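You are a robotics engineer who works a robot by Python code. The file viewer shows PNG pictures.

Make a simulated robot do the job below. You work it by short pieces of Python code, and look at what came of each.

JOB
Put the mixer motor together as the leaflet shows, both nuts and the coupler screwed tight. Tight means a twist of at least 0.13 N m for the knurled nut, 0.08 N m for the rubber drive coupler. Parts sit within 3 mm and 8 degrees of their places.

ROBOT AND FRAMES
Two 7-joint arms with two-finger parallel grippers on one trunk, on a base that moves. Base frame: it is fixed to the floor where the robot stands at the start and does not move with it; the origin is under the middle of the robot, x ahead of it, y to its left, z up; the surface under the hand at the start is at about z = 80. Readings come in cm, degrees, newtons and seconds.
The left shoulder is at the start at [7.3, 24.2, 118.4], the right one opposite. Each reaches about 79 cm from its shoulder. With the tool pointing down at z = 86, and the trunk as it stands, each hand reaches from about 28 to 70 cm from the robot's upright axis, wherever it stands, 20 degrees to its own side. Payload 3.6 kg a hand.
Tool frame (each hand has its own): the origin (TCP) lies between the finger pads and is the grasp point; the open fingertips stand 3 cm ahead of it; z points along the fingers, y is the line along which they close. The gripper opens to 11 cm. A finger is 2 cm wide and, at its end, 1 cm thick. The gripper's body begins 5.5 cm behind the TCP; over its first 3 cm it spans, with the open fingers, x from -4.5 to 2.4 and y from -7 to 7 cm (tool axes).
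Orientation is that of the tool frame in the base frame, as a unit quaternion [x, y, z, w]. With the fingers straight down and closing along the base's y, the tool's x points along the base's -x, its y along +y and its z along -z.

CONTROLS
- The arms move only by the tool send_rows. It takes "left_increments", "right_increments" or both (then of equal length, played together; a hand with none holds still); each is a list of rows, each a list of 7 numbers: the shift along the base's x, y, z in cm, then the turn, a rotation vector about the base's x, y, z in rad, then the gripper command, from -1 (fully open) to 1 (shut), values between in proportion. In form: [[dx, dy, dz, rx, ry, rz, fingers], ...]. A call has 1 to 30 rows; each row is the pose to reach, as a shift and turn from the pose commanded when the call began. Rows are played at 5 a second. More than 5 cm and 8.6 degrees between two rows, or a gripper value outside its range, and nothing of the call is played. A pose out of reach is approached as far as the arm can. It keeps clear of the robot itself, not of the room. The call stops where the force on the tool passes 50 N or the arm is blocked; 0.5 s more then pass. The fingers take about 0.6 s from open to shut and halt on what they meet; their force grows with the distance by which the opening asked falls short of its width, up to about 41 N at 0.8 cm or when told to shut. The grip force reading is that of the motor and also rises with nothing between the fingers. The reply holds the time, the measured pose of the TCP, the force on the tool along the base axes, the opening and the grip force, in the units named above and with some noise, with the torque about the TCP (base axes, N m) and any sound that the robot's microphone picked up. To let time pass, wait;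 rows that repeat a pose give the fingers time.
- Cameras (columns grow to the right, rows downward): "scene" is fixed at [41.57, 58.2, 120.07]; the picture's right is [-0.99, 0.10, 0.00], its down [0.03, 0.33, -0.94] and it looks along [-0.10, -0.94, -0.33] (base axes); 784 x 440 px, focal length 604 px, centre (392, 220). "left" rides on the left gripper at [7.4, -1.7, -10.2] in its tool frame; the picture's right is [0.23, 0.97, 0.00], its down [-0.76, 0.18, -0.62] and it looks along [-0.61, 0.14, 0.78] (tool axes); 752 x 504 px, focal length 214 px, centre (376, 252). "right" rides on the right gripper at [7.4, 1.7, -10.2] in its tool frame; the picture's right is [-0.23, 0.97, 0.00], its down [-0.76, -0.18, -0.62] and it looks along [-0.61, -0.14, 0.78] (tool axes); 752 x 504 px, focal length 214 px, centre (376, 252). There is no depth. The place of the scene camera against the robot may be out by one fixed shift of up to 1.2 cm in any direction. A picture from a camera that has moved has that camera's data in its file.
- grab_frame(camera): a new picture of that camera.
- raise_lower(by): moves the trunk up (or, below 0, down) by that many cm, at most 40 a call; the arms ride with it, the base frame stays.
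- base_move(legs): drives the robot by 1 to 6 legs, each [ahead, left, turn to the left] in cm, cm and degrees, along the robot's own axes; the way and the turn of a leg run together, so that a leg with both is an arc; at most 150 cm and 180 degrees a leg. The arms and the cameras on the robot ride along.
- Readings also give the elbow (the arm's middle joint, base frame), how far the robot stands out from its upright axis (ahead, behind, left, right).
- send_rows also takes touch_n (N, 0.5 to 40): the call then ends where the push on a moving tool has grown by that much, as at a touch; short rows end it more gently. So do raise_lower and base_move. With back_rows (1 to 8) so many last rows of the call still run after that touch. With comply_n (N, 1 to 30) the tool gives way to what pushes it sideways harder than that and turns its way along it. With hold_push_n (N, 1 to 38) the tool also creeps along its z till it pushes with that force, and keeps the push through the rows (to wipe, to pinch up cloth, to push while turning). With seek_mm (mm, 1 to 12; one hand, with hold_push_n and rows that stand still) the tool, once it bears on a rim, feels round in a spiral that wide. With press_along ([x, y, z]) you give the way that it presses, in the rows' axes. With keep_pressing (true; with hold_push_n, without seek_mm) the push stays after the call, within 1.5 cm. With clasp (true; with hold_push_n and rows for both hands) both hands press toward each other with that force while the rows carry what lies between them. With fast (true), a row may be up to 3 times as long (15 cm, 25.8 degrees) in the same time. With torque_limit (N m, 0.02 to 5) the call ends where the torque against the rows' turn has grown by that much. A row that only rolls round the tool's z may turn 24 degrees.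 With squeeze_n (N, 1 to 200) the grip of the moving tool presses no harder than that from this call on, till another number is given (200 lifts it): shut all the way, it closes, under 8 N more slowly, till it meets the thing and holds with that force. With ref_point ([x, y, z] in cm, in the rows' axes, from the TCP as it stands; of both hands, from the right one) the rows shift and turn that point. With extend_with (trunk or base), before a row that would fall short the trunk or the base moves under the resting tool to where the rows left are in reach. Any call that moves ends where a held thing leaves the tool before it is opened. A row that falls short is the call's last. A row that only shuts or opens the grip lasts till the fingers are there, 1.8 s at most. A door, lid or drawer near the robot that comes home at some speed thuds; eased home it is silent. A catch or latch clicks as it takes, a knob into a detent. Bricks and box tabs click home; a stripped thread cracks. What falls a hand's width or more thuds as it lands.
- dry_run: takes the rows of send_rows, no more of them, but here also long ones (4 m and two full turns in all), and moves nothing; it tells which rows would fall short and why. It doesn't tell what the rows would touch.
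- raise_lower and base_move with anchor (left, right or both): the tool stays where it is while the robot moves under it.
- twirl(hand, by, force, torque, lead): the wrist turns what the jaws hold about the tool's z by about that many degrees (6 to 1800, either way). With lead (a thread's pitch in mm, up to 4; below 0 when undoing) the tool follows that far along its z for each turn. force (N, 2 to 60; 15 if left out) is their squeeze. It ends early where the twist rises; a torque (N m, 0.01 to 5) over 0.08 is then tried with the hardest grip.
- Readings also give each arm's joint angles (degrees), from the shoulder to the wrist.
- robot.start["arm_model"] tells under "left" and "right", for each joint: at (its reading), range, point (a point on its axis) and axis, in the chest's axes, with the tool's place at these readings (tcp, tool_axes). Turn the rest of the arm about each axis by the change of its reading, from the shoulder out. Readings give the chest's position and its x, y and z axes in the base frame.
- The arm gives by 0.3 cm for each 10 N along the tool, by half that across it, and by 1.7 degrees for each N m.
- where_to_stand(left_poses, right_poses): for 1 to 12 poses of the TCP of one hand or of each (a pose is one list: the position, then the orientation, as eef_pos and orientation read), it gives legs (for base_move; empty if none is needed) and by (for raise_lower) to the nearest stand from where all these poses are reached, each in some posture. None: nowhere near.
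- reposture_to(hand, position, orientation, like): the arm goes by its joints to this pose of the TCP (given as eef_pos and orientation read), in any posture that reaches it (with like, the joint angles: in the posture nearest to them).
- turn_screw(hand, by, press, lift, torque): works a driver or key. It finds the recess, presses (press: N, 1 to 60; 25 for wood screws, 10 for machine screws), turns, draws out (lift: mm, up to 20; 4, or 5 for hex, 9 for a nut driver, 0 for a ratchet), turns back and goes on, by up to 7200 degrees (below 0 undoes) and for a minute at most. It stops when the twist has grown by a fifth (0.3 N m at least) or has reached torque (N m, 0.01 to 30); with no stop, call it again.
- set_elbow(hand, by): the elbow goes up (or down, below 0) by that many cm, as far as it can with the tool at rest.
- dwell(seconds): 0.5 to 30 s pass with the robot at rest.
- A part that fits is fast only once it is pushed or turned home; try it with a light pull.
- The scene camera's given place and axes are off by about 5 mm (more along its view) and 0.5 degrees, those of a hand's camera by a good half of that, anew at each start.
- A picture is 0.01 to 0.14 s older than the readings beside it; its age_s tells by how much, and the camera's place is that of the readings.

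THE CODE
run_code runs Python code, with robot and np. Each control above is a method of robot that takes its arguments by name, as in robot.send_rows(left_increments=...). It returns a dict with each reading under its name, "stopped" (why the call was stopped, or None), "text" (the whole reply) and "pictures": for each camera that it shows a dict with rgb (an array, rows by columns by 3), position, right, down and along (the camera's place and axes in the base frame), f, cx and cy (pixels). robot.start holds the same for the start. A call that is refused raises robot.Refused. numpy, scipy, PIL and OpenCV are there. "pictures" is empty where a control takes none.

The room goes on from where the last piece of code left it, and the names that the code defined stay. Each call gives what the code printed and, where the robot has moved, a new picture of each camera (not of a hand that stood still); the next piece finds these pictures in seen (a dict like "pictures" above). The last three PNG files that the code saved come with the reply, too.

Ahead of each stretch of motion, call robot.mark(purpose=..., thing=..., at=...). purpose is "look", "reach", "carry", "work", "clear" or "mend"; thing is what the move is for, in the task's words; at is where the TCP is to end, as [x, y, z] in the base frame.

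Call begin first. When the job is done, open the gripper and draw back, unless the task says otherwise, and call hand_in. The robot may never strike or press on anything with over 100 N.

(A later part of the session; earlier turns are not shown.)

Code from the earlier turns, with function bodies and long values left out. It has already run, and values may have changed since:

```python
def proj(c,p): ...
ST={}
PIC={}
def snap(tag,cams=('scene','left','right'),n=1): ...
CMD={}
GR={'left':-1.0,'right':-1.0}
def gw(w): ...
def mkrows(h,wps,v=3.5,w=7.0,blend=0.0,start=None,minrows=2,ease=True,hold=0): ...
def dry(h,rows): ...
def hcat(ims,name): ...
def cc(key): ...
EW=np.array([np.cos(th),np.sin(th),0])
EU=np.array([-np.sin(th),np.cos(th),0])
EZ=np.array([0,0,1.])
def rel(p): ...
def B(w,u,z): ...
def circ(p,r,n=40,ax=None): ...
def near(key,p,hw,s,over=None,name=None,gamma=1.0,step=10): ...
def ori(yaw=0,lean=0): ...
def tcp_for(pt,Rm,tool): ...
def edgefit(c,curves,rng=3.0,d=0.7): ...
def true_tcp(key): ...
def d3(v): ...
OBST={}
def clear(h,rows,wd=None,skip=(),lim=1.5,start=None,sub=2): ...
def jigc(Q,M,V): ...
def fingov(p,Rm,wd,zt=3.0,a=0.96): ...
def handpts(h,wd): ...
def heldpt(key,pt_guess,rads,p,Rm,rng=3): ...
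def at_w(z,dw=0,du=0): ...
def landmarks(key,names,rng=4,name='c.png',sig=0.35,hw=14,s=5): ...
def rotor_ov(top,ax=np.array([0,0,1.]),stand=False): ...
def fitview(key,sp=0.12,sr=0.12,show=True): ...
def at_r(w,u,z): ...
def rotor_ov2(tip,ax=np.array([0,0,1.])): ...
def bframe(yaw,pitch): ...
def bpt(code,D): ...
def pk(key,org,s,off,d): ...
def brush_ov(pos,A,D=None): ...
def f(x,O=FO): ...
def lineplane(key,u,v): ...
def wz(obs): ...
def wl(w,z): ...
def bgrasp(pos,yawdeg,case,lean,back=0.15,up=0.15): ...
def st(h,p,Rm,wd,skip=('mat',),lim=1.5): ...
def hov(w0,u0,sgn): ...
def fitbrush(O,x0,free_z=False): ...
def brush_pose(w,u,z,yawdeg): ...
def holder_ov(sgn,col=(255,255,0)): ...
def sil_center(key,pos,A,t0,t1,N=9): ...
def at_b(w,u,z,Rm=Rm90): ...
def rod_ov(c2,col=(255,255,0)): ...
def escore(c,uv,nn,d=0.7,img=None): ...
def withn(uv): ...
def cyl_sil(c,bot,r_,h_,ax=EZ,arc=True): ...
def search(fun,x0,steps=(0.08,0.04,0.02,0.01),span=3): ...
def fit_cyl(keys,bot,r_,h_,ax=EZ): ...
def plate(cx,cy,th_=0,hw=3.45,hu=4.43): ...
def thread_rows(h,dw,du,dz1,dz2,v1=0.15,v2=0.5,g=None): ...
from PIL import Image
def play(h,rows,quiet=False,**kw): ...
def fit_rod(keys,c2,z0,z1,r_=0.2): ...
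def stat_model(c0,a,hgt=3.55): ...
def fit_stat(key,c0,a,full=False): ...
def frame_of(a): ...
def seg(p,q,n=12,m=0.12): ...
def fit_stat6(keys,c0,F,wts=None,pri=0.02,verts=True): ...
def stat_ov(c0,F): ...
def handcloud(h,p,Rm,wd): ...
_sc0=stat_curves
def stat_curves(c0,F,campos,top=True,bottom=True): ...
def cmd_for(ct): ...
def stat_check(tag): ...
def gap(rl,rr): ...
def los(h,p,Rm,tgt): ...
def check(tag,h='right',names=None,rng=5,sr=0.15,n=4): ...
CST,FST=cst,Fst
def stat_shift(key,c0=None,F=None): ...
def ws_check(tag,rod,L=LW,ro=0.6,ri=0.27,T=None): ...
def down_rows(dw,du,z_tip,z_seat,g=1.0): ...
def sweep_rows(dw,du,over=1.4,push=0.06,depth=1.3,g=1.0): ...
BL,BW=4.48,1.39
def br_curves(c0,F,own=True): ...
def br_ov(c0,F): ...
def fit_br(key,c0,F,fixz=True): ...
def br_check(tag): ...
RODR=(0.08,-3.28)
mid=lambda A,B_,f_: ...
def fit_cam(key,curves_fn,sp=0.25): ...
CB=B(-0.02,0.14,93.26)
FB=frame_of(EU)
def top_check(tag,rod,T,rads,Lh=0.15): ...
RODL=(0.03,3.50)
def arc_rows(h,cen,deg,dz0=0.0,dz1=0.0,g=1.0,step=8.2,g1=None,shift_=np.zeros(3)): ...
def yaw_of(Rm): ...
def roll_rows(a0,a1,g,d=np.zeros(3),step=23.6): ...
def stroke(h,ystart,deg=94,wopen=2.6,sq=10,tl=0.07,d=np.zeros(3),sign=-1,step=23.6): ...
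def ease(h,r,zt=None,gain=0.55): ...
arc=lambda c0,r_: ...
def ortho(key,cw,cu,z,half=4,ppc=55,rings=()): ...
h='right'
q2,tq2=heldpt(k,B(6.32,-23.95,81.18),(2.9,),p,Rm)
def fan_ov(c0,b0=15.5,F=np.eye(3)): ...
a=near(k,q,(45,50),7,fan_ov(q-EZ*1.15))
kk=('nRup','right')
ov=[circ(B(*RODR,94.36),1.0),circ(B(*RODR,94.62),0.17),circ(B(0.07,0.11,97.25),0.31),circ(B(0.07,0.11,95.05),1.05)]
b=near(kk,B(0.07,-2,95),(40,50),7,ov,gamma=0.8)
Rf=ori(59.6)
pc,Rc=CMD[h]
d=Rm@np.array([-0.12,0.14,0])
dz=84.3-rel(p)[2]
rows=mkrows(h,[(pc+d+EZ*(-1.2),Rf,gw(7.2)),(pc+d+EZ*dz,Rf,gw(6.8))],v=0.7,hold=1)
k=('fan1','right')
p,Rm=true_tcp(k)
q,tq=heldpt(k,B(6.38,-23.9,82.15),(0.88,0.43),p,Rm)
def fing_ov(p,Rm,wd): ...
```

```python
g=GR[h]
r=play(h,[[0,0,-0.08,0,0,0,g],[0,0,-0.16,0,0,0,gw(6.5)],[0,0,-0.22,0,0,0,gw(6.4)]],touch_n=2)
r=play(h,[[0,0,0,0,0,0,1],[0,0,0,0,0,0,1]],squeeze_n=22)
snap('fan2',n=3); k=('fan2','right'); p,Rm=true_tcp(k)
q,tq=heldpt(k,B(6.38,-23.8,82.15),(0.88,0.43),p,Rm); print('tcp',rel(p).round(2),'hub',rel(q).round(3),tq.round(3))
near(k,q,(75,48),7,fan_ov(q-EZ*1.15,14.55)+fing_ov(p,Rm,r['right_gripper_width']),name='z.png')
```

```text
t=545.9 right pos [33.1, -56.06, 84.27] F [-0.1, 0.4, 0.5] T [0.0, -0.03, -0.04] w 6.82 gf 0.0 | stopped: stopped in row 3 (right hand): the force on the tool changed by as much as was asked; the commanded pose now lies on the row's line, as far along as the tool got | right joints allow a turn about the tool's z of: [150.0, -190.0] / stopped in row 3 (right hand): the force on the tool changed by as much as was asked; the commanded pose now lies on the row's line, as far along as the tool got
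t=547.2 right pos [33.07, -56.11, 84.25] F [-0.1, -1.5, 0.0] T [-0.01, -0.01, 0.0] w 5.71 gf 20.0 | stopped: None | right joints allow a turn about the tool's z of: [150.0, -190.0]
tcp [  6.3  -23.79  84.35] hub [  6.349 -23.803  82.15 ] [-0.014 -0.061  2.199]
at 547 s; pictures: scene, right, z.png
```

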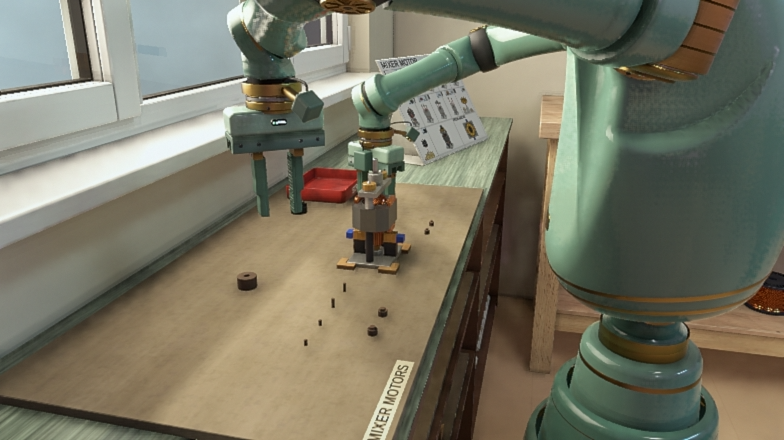

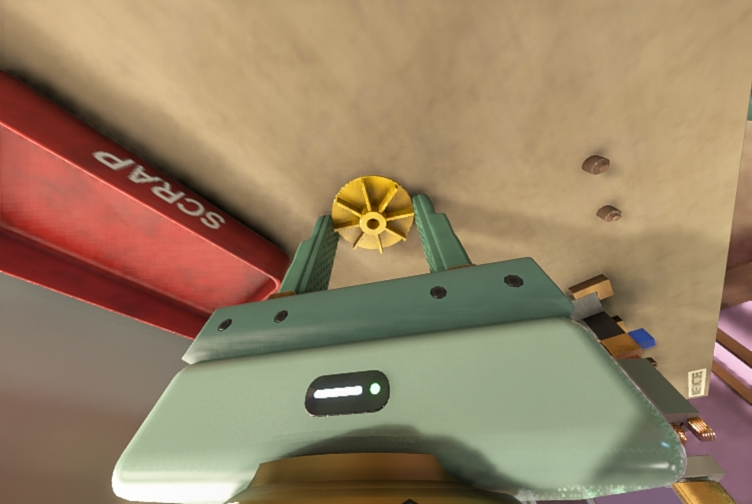

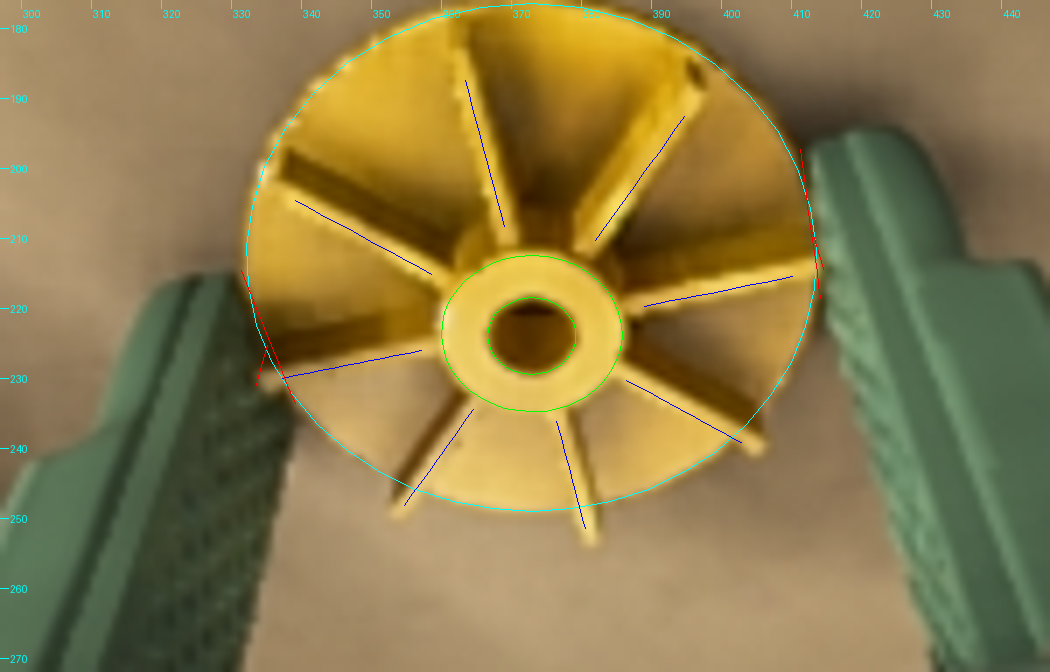

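```python
TF=tq.copy(); TFb=TF+np.array([0,0,1.15]); OBST.pop('fan',None)
pc,Rc=CMD[h]; bias=p-pc; print('bias',d3(bias))
pT=tcp_for(B(0.07,0.11,97.85),Rf,TFb)
robot.mark(purpose='carry',thing='yellow fan',at=tcp_for(B(0.07,0.11,95.05),Rf,TFb).tolist())
rows=mkrows(h,[(pc+EZ*2.0,Rf,1),(pT+EZ*0.9-EU*9+EW*2,Rf,1),(pT+EZ*0.7-EU*1.5+EW*0.3,Rf,1),(pT,Rf,1)],v=2.0,blend=1.3,hold=3)
print(len(rows),clear(h,rows,wd=5.7,lim=1.5)); print(dry(h,rows))
print(np.array([rel(pc+rw[:3]+Rf@TFb) for rw in rows]).round(1)[::2])
```

```text
bias [-0.01  -0.056 -0.022]
22 [(0.16, ('mat', 'tip'), 0.0)]
every row is in reach
[[  6.4 -23.8  81.6]
 [  5.9 -22.3  84.5]
 [  5.2 -19.7  87.3]
 [  4.4 -17.1  90.1]
 [  3.7 -14.4  92.9]
 [  2.9 -11.8  95.7]
 [  2.1  -9.   98.1]
 [  1.3  -5.5  98.7]
 [  0.4  -1.7  98.4]
 [  0.1   0.1  97.8]
 [  0.1   0.1  97.8]]
at 547 s; pictures: scene
```

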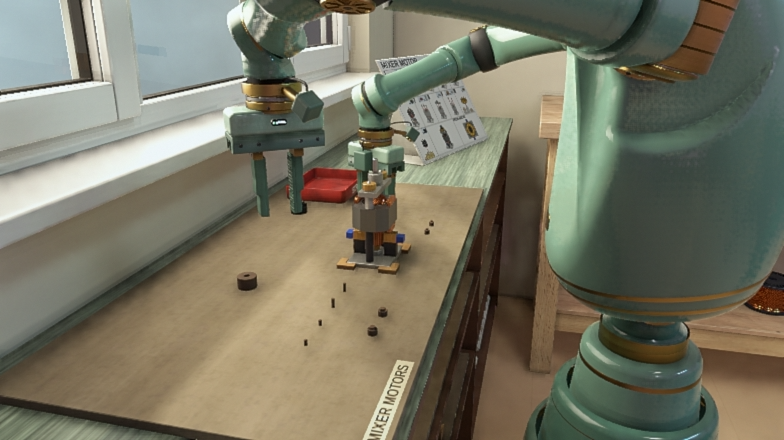

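```python
r=play(h,rows); print(r.get('heard'))
snap('fan3',n=4); k=('fan3','right'); p,Rm=true_tcp(k)
q,tq=heldpt(k,p+Rm@TF,(0.88,0.43),p,Rm); print('tcp',rel(p).round(2),'hub',rel(q).round(3),tq.round(3))
ov=fan_ov(q-EZ*1.15,14.55)+[(circ(B(*RODR,94.36),1.0),(255,0,0)),(circ(B(*RODR,94.62),0.17),(255,0,0))]+stat_ov(CST,FST)[:]+br_ov(CB,FB)
sh=[(circ(B(0.07,0.11,97.25),0.31),(255,0,0)),(circ(B(0.07,0.11,95.05),1.05),(255,0,0)),circ(q,0.88),(circ(q-EZ*1.15,2.9),(0,255,255))]
hcat([near(k,q-EZ*3,(55,65),7,ov),near(k,q-EZ*3,(45,65),7,None,gamma=0.8)],'z.png')
hcat([near(('fan3','scene'),q-EZ*2,(30,28),12,sh),near(('fan3','left'),q-EZ*2,(50,50),7,sh)],'z2.png')
```

```text
t=551.6 right pos [34.94, -31.56, 101.07] F [0.0, -0.4, -0.2] T [-0.02, 0.02, -0.01] w 5.71 gf 20.3 | stopped: None | right joints allow a turn about the tool's z of: [160.0, -270.0]
None
tcp [ -0.11   0.04 100.98] hub [-0.055  0.025 98.782] [-0.007 -0.059  2.199]
at 552 s; pictures: scene, right, z.png, z2.png
```

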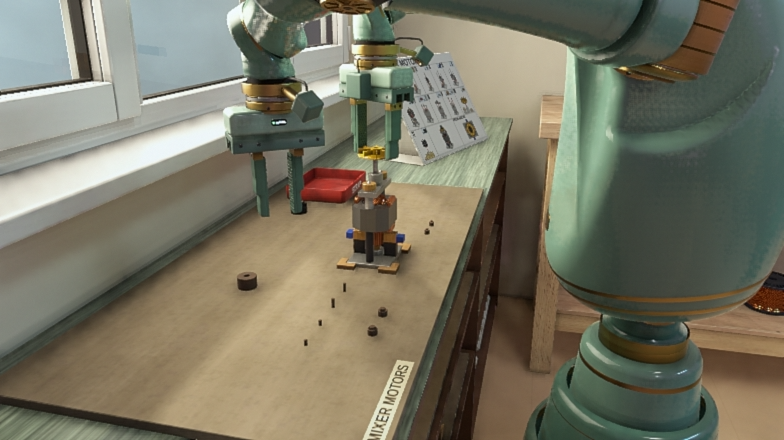

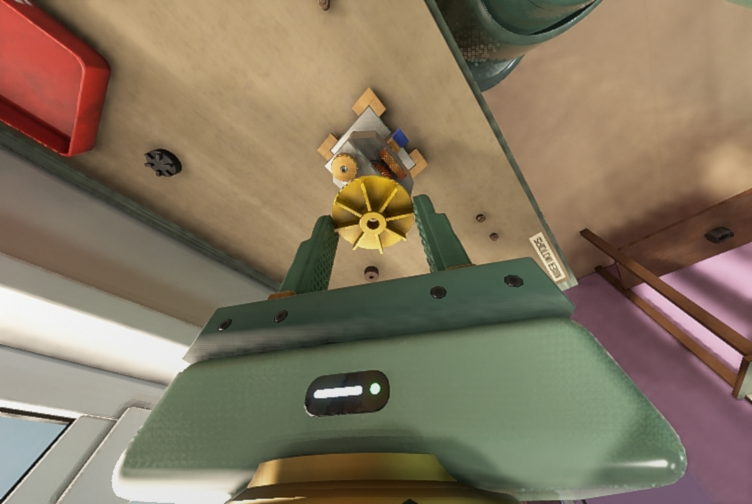

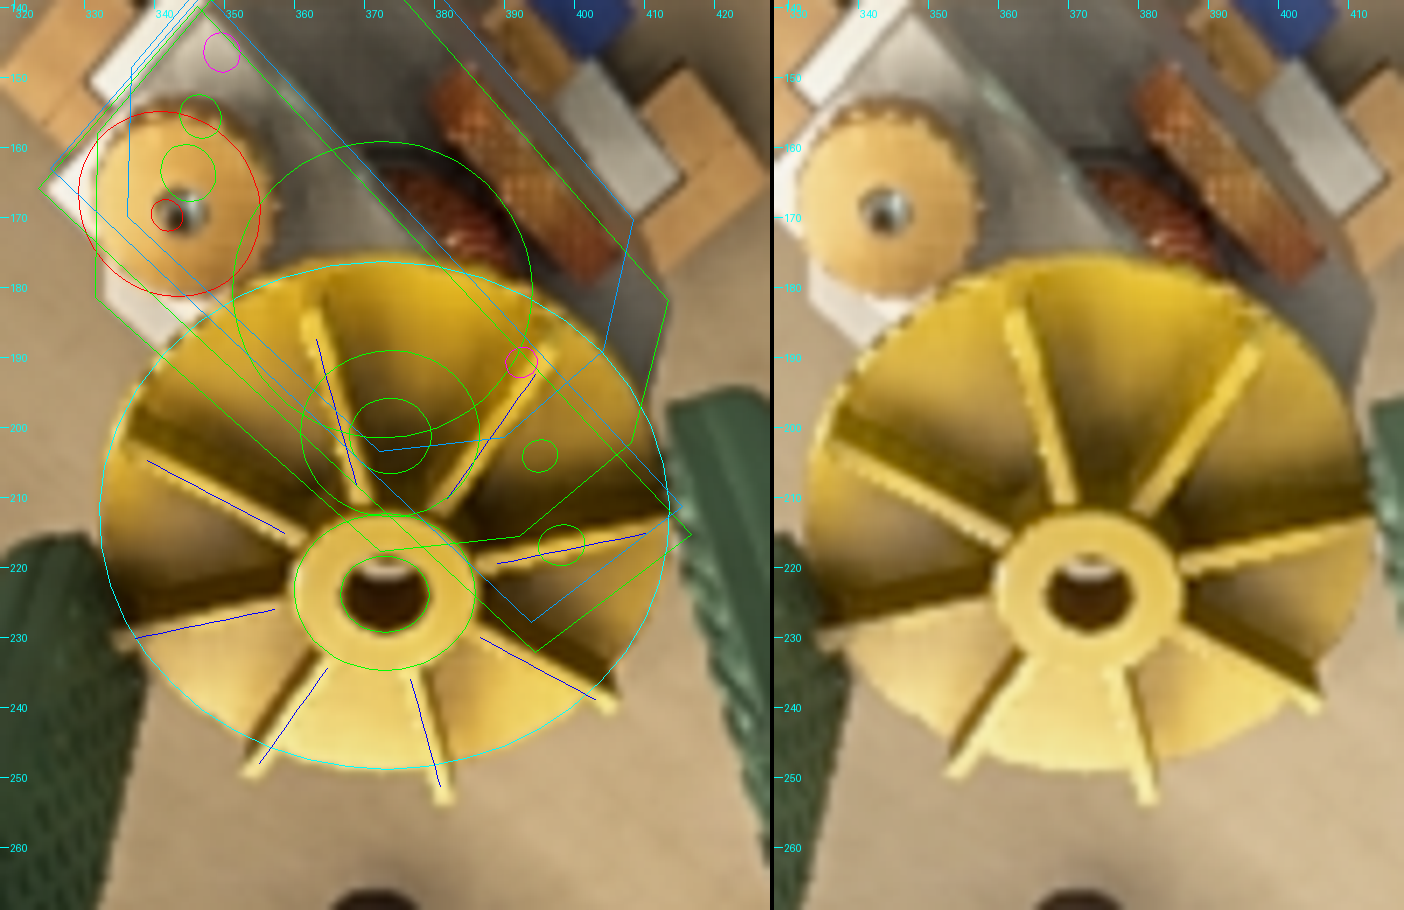

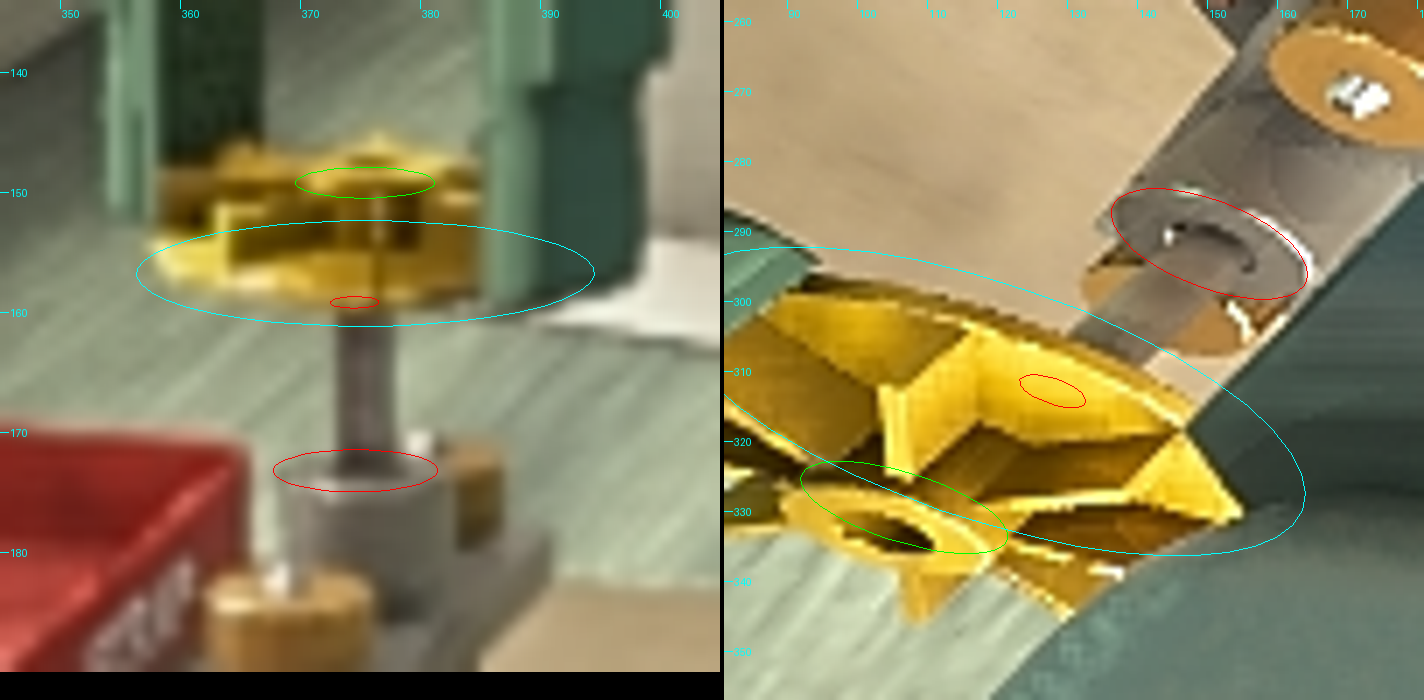

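```python
def seg_b(x0,y0,x1,y1): 
    P=lambda x,y,z:CB+FB@np.array([x,y,z]); return seg(P(x0,y0,0),P(x1,y1,0))
print('FB x',d3(FB[:,0]).round(3),BL,BW,'CST',rel(CST).round(3),d3(FST[:,0]).round(3))
c=cc(k)
def vis_pts(cv,c,qf):
    # drop points hidden by the fan disc
    cp=np.array(c['position']); zf=qf[2]-1.1; t=(zf-cv[:,2])/(cp[2]-cv[:,2]); x=cv+t[:,None]*(cp-cv)
    return np.linalg.norm((x-qf)[:,:2],axis=1)>3.15
tests={'nut':[circ(B(*RODR,94.36),0.98)],'rod':[circ(B(*RODR,94.4),0.27)],'brend':[seg_b(-BL,-BW,-BL,BW)] ,'brend2':[seg_b(BL,-BW,BL,BW)]}
for n_,cv in tests.items():
    print(n_,[vis_pts(a,c,q).mean().round(2) for a in cv],edgefit(c,cv,3))
sgn=1 if d3(FB[:,0])[1]<0 else -1
def cvs(cp):
    out=[circ(B(*RODR,94.36),0.98),seg_b(sgn*BL,-BW,sgn*BL,BW),seg_b(sgn*BL,BW,sgn*1.5,BW),seg_b(sgn*BL,-BW,sgn*1.5,-BW)]+_sc0(CST,FST,cp)[3:]
    o=[]
    for a in out:
        m=vis_pts(a,c,q)
        if m.sum()>4: o.append(a[m])
    return o
p,Rm=fit_cam(k,cvs)
q,tq=heldpt(k,p+Rm@TF,(0.88,0.43),p,Rm); print('tcp',rel(p).round(2),'hub',rel(q).round(3),tq.round(3))
ov=[circ(q,0.43),(circ(q-EZ*1.15,0.43),(0,255,255)),(circ(B(0.07,0.11,97.25),0.31),(255,0,0)),(circ(B(0.07,0.11,97.15),0.4),(255,0,255))]+[(a,(255,255,0)) for a in cvs(cc(k)['position'])]
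hcat([near(k,q-EZ*6,(55,55),7,ov),near(k,q-EZ*0.5,(14,14),24,ov[:4],gamma=0.8,step=5)],'z.png')
```

```text
FB x [-0.  1.  0.] 4.48 1.39 CST [ 0.092  0.104 90.517] [-0.012  1.    -0.005]
nut [np.float64(0.85)] [2.1 1. ]
rod [np.float64(1.0)] [1.2 0.3]
brend [np.float64(1.0)] [-1.1  2.5]
brend2 [np.float64(0.0)] [ 3.  -0.6]
camera shift [ 0.04 -0.11 -0.06]
tcp [ -0.07  -0.07 100.92] hub [-0.015 -0.085 98.722] [-0.007 -0.059  2.199]
at 552 s; pictures: z.png
```

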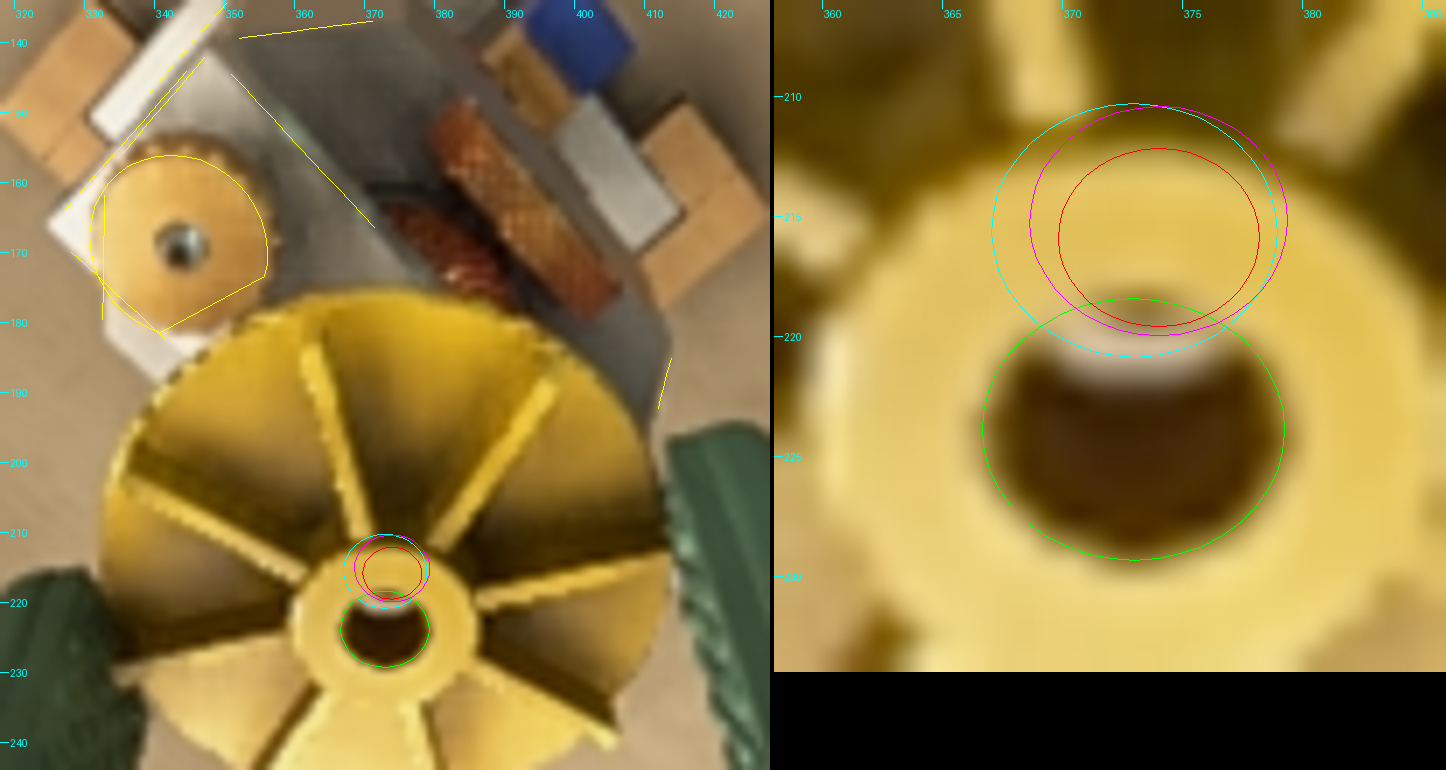

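```python
kl=('fan3','left'); cl=cc(kl); ks=('fan3','scene'); cs=cc(ks)
boss=B(0.07,0.11,95.05)
shb=edgefit(cl,[circ(boss,1.05),circ(boss,0.48)[:],circ(B(*RODL,94.36),0.98)],3); print('left cam boss shift',shb)
shh=edgefit(cl,[circ(q+EZ*0.2,0.88),circ(q+EZ*0.2,0.43)],5); print('hub shift',shh)
uvh=proj(cl,q+EZ*0.2)+shh-shb
# solve w,z for given u
from scipy.optimize import least_squares
for u_ in(-0.15,0.0,0.11):
    s=least_squares(lambda x:proj(cl,B(x[0],u_,x[1]))-uvh,[0,99]); print('u',u_,'-> w,z',s.x.round(3))
# scene: column profiles
im=cs['rgb'].astype(float)
np.set_printoptions(linewidth=200)
print('shaft rows',im[162:170,369:383].mean(0).mean(1).round())
print('hub rows',im[149:150,366:386].mean(0).round().T)
print('px per cm',(proj(cs,boss-EW)-proj(cs,boss)).round(2),(proj(cs,boss+EU)-proj(cs,boss)).round(2),(proj(cs,boss+EZ)-proj(cs,boss)).round(2))
qh=B(s.x[0],0.11,s.x[1])
cl2=dict(cl); 
hcat([near(kl,q,(30,22),14,None,gamma=1.4,step=5),near(ks,q,(16,12),20,None,gamma=1.2,step=5)],'z.png')
```

```text
left cam boss shift [-0.   0.5]
hub shift [-1.1  0.9]
u -0.15 -> w,z [-0.048 98.946]
u 0.0 -> w,z [-0.039 98.998]
u 0.11 -> w,z [-0.032 99.037]
shaft rows [154. 153. 157. 148.  88.  77.  88.  87. 105. 168. 169. 165. 160. 159.]
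hub rows [[108. 116. 110. 113. 158. 213. 197. 154. 136. 131. 127. 117. 115. 115. 120. 140. 135. 112.  96. 108.]
 [ 75.  82.  77.  80. 124. 178. 161. 118. 101.  98.  96.  89.  90.  90.  94. 112. 108.  88.  84. 116.]
 [  0.   0.   0.   0.  33.  77.  58.  20.  12.  15.  16.   9.   8.   8.   8.  28.  30.  20.  31.  77.]]
px per cm [6.31 0.42] [-1.72  1.63] [-0.04 -6.35]
at 552 s; pictures: z.png
```

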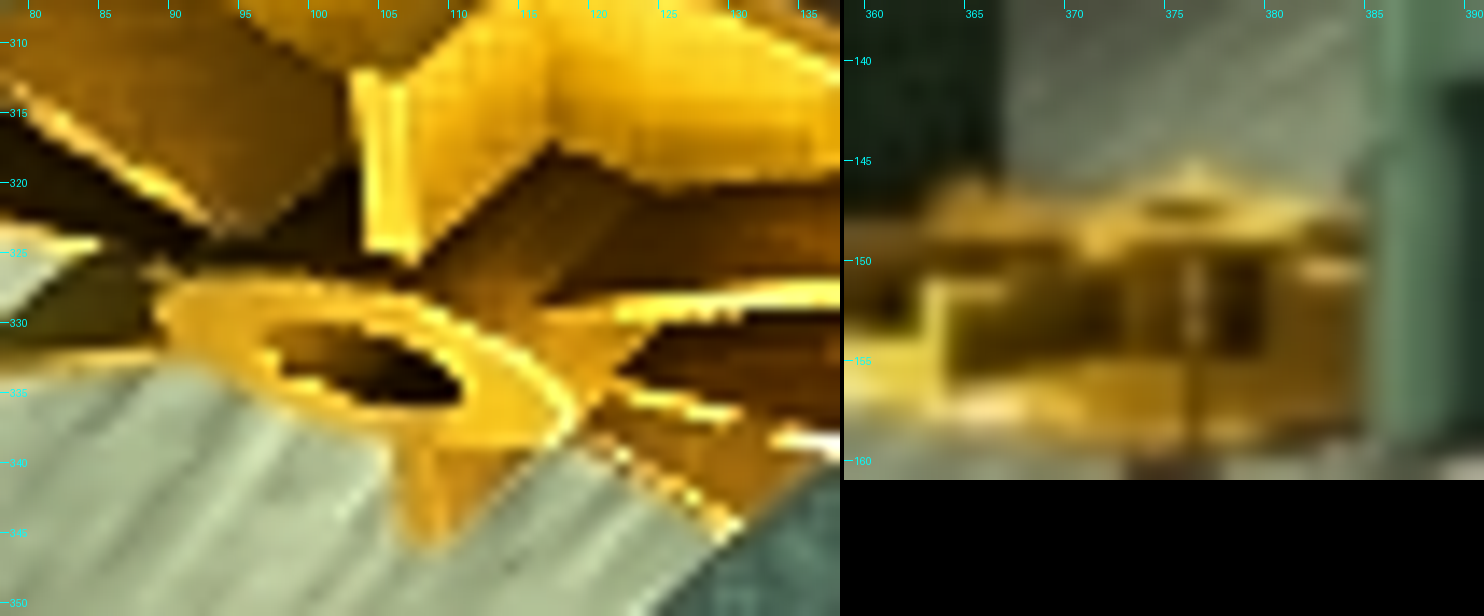

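```python
z0=ST['right_eef_pos'][2]
r=play(h,down_rows(0.11,0.22,-0.55,-2.75),touch_n=3)
print('went',r['right_eef_pos'][2]-z0,d3(np.array(r['right_contact_force'])),r.get('heard'))
snap('fan4',n=3); k=('fan4','right'); p,Rm=true_tcp(k)
q,tq=heldpt(k,p+Rm@TF,(0.88,0.43),p,Rm); print('tcp',rel(p).round(2),'hub',rel(q).round(3),tq.round(3))
hcat([near(k,q,(22,22),12,None,gamma=0.9,step=5),near(('fan4','left'),q-EZ*0.5,(45,38),7,None),near(('fan4','scene'),q-EZ,(22,22),12,None)],'z.png')
```

```text
t=555.0 right pos [35.23, -31.43, 98.31] F [-2.0, -0.4, 1.6] T [0.01, 0.01, 0.04] w 5.71 gf 19.7 | stopped: stopped in row 15 (right hand): the force on the tool changed by as much as was asked; the commanded pose now lies on the row's line, as far along as the tool got | right joints allow a turn about the tool's z of: [160.0, -260.0] / stopped in row 15 (right hand): the force on the tool changed by as much as was asked; the commanded pose now lies on the row's line, as far along as the tool got
went -2.759999999999991 [-1.752 -1.045  1.6  ] None
tcp [ 0.1   0.31 98.33] hub [ 0.156  0.27  96.133] [ 0.012 -0.069  2.199]
at 555 s; pictures: scene, right, z.png
```

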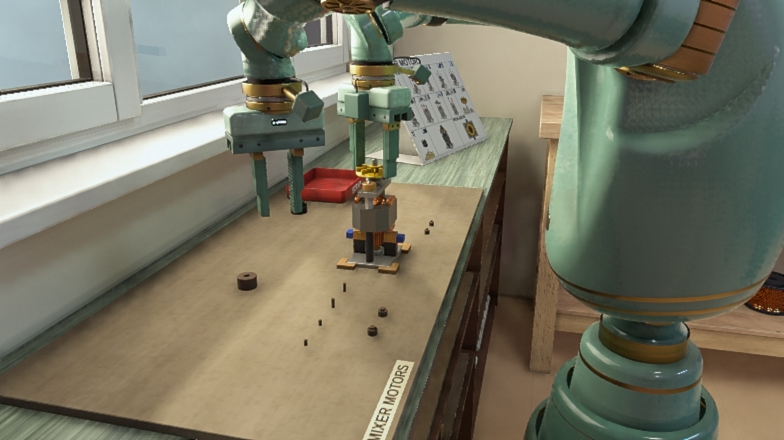

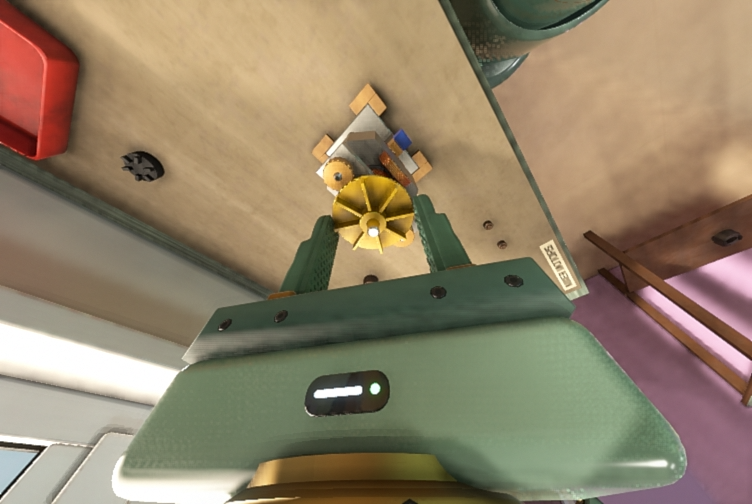

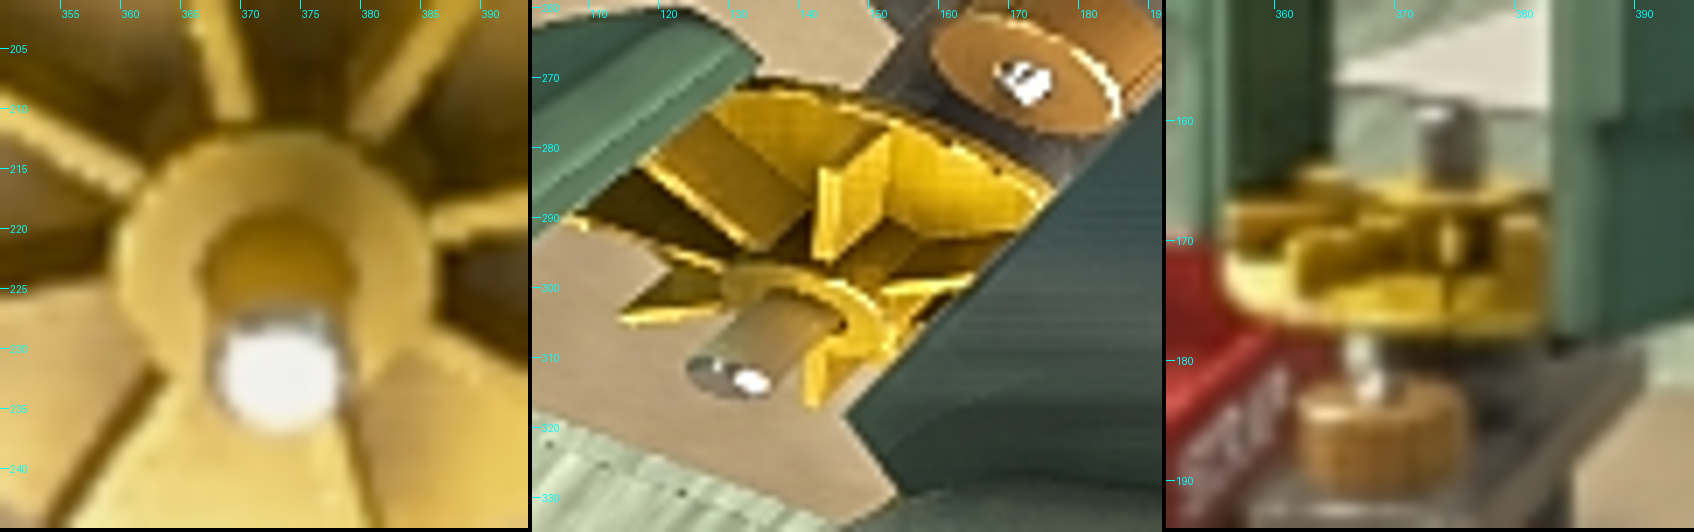

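```python
robot.mark(purpose='work',thing='yellow fan',at=(CMD[h][0]-EZ*0.2).tolist())
F=np.array(r['right_contact_force']); d=F*[1,1,0]/13*0.7; z0=r['right_eef_pos'][2]
r=play(h,[[*(d-EZ*z),0,0,0,1] for z in (0.05,0.12,0.2,0.28,0.36,0.44,0.52,0.6)],touch_n=10)
print('went',r['right_eef_pos'][2]-z0,d3(np.array(r['right_contact_force'])),r.get('heard'))
snap('fan5',n=4); k=('fan5','right'); p,Rm=true_tcp(k)
q,tq=heldpt(k,p+Rm@TF,(0.88,),p,Rm); print('tcp',rel(p).round(2),'hub',rel(q).round(3),tq.round(3))
kl=('fan5','left'); cl=cc(kl)
shb=edgefit(cl,[circ(B(*RODL,94.36),0.98)],3); shs=edgefit(cl,[circ(B(0.07,0.11,97.25),0.33)],3); shh=edgefit(cl,[circ(B(0.07,0.11,96.15),0.88)],4); print(shb,shs,shh,'px per cm z',proj(cl,B(0.07,0.11,97.15))-proj(cl,B(0.07,0.11,96.15)))
ov=[circ(B(0.07,0.11,96.15),0.88),circ(B(0.07,0.11,97.25),0.31),(circ(B(0.07,0.11,95.05),2.9),(0,255,255)),(circ(B(*RODL,94.36),0.98),(255,0,0))]
hcat([near(kl,B(0,0,96),(45,38),9,ov),near(('fan5','scene'),B(0,0,96),(22,22),14,ov)],'z.png')
```

```text
t=557.0 right pos [35.24, -31.32, 98.26] F [1.3, -0.3, 1.9] T [0.0, -0.03, -0.03] w 5.71 gf 19.9 | stopped: stopped in row 7 (right hand): the force on the tool changed by as much as was asked; the commanded pose now lies on the row's line, as far along as the tool got | right joints allow a turn about the tool's z of: [160.0, -260.0] / stopped in row 7 (right hand): the force on the tool changed by as much as was asked; the commanded pose now lies on the row's line, as far along as the tool got
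went -0.04999999999999716 [1.326 0.151 1.9  ] None
tcp [-0.06  0.21 98.42] hub [-0.     0.179 96.221] [ 0.004 -0.07   2.199]
[1.2 0.9] [ 0.9 -0.4] [-0.6  0.4] px per cm z [-10.681   9.846]
at 557 s; pictures: scene, z.png
```

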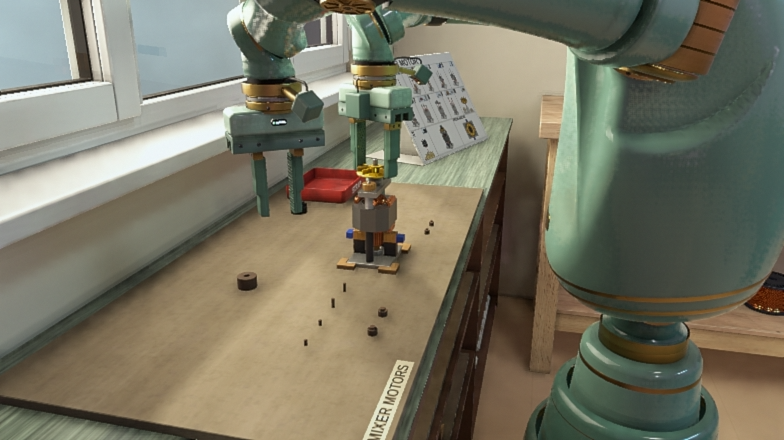

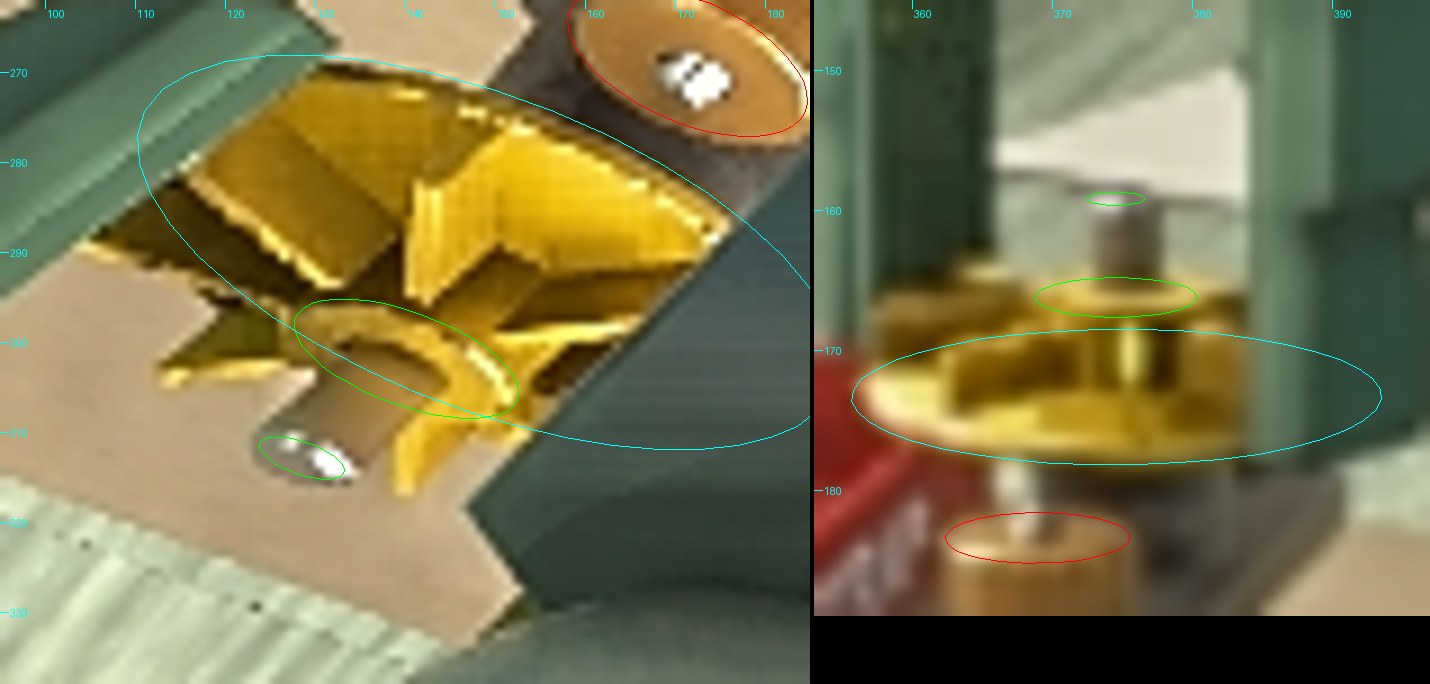

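```python
pcp=B(20.45,-18.65,82.3)
L=[]
for k_,c in PIC.items():
    try:
        c2=cc(k_); uv=proj(c2,pcp); d=np.linalg.norm(np.array(c2['position'])-pcp); dep=(pcp-np.array(c2['position']))@np.array(c2['along'])
        if dep>0 and 20<uv[0]<c['rgb'].shape[1]-20 and 20<uv[1]<c['rgb'].shape[0]-20 and k_[1]!='scene': L.append((round(dep,1),round(d,1),k_,uv.round()))
    except Exception as e: pass
L.sort(key=lambda x:x[0])
for l in L[:8]: print(l)
hcat([near(l[2],pcp,(30,30),7,None,gamma=0.55) for l in L[:3]]+[near(('fan5','right'),pcp,(30,30),7,None,gamma=0.55)],'z.png')
print([k_ for k_ in PIC if k_[1]=='right'][:30])
hcat([near(('fan5','scene'),pcp,(20,20),14,None,gamma=0.55)],'z2.png')
```

```text
(np.float64(12.7), np.float64(16.4), ('rw1', 'right'), array([214., 188.]))
(np.float64(13.6), np.float64(17.1), ('rw0', 'right'), array([229., 181.]))
(np.float64(17.2), np.float64(34.2), ('swA7', 'right'), array([83., 33.]))
(np.float64(17.4), np.float64(33.1), ('f2', 'left'), array([721., 210.]))
(np.float64(18.2), np.float64(34.9), ('swA6', 'right'), array([98., 40.]))
(np.float64(18.3), np.float64(33.7), ('wsA4', 'right'), array([85., 99.]))
(np.float64(18.6), np.float64(35.3), ('swA5', 'right'), array([106.,  39.]))
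(np.float64(18.8), np.float64(34.8), ('wsA1', 'right'), array([ 46., 284.]))
[('start', 'right'), ('base', 'right'), ('leafA', 'right'), ('leafB', 'right'), ('w1', 'right'), ('b1', 'right'), ('b2', 'right'), ('b3', 'right'), ('b4', 'right'), ('b5', 'right'), ('b6', 'right'), ('b7', 'right'), ('b8', 'right'), ('b9', 'right'), ('b10', 'right'), ('w2', 'right'), ('w3', 'right'), ('w4', 'right'), ('w5', 'right'), ('w6', 'right'), ('w7', 'right'), ('r1', 'right'), ('r2', 'right'), ('r3', 'right'), ('r4', 'right'), ('n1', 'right'), ('n2', 'right'), ('n3', 'right'), ('n4', 'right'), ('n5', 'right')]
at 557 s; pictures: z.png, z2.png
```

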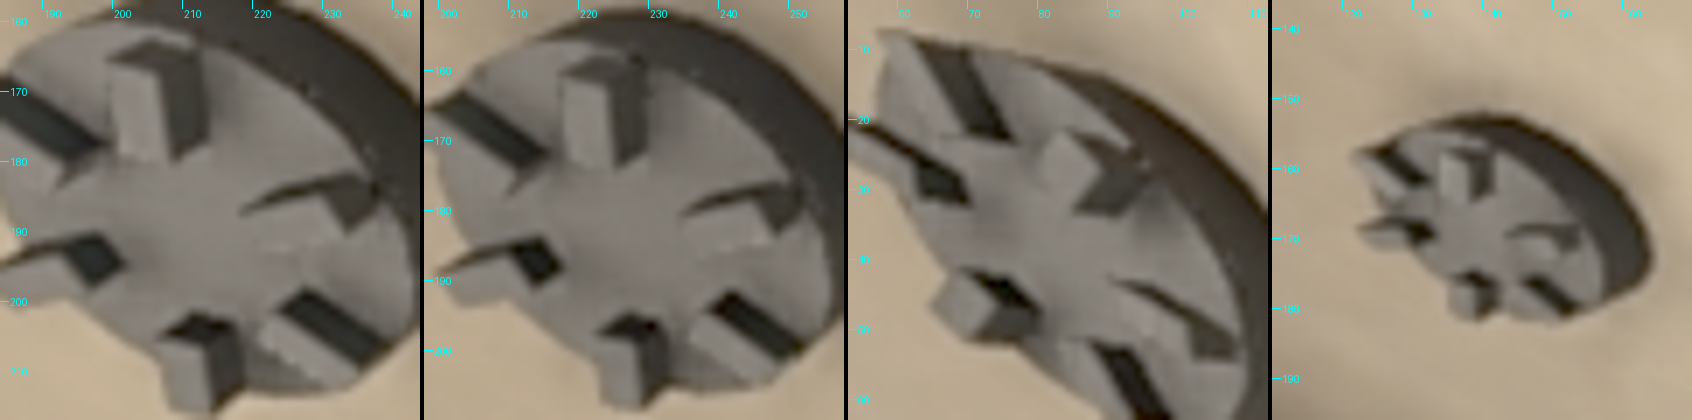

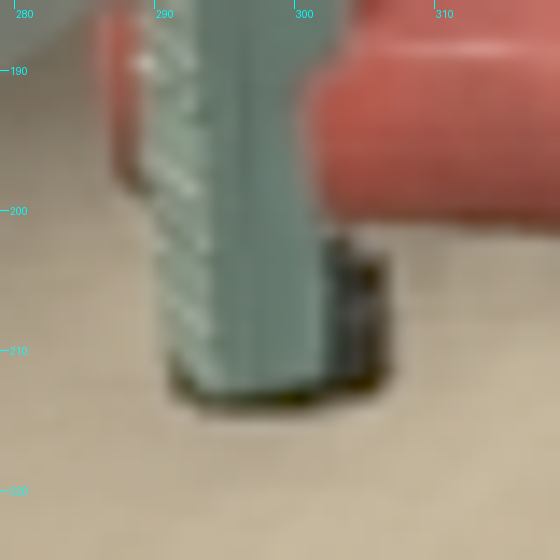

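```python
for t in('leafA','leafB'):
    Image.fromarray(PIC[t,'right']['rgb']).resize((1504,1008),Image.LANCZOS).save(t+'.png')
import os; print([f for f in os.listdir('.') if f.endswith('.png')])
```

```text
['v_left.png', 'a.png', 'c.png', 'v_scene.png', 'z3.png', 'z.png', 'leafB.png', 'v_right.png', 'z2.png', 'leafA.png', 'b.png']
at 557 s; pictures: leafA.png, leafB.png
```

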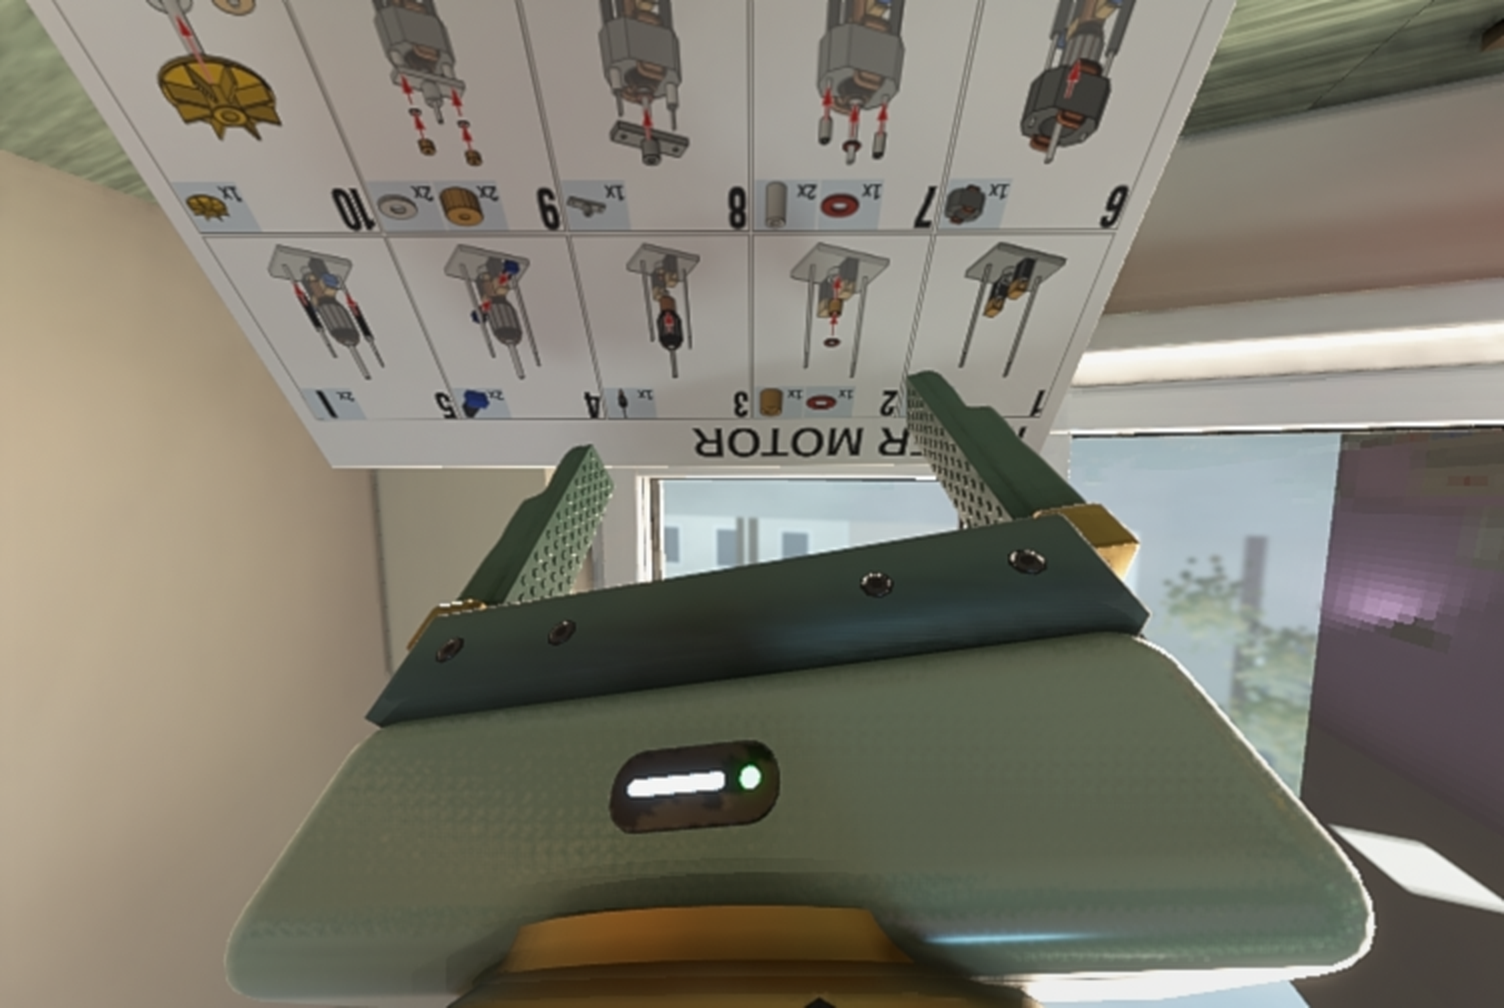

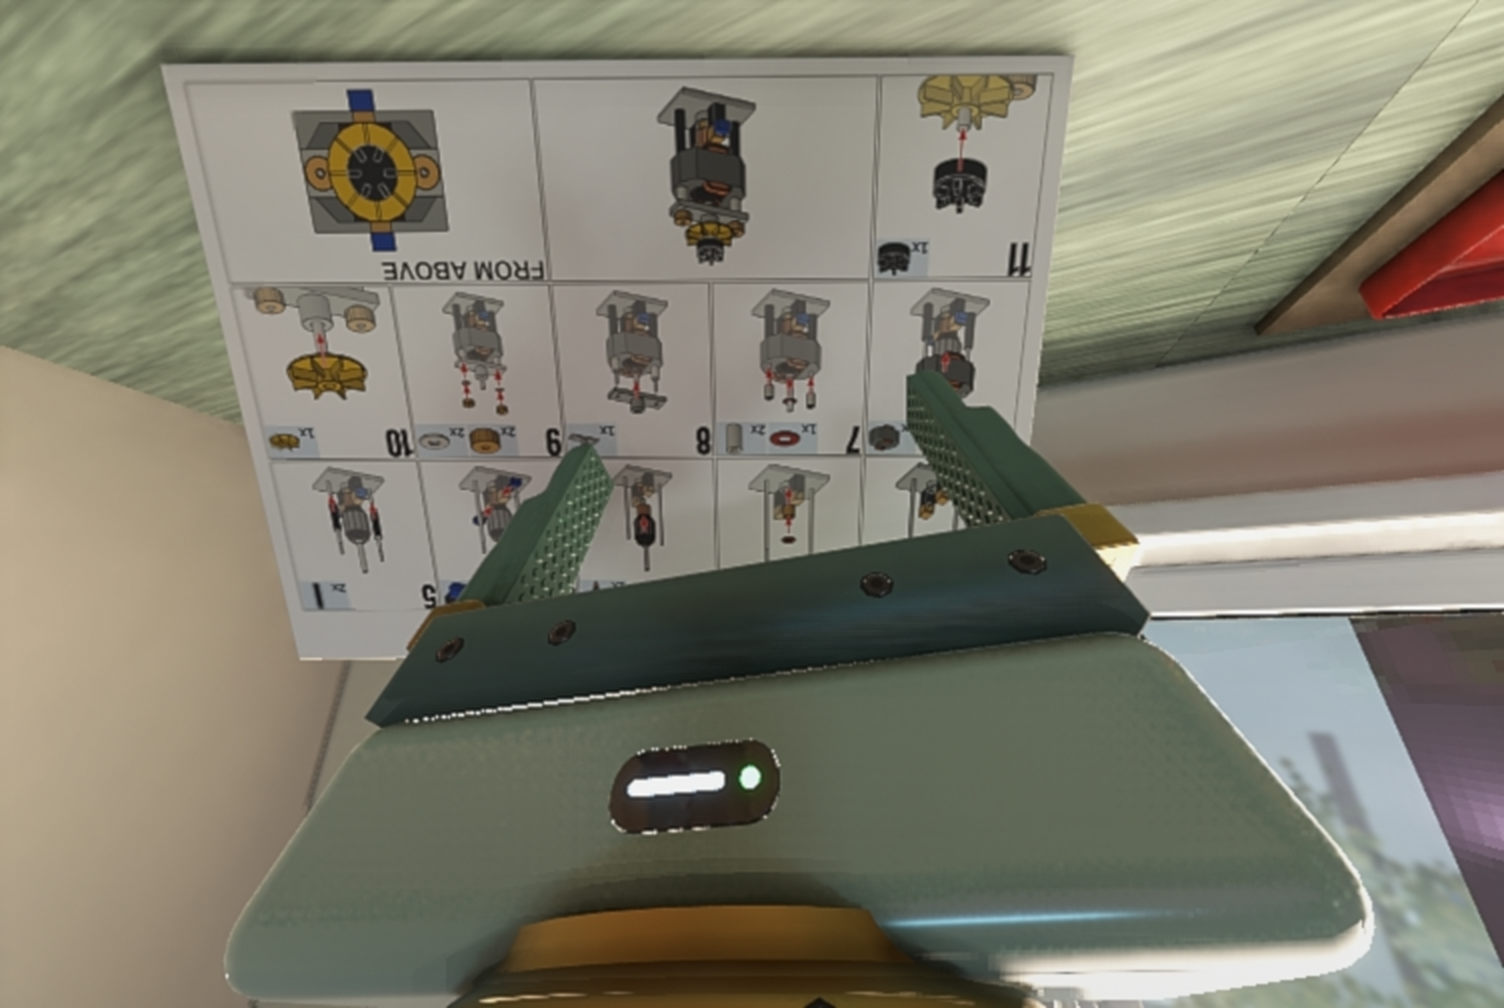

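```python
im=Image.fromarray(PIC['leafA','right']['rgb'])
a=im.crop((135,35,240,135)).resize((840,800),Image.BICUBIC).rotate(180)
b=im.crop((445,30,525,115)).resize((752,800),Image.BICUBIC).rotate(180)
hcat([a,b],'z.png')
```

```text
at 557 s; pictures: z.png
```

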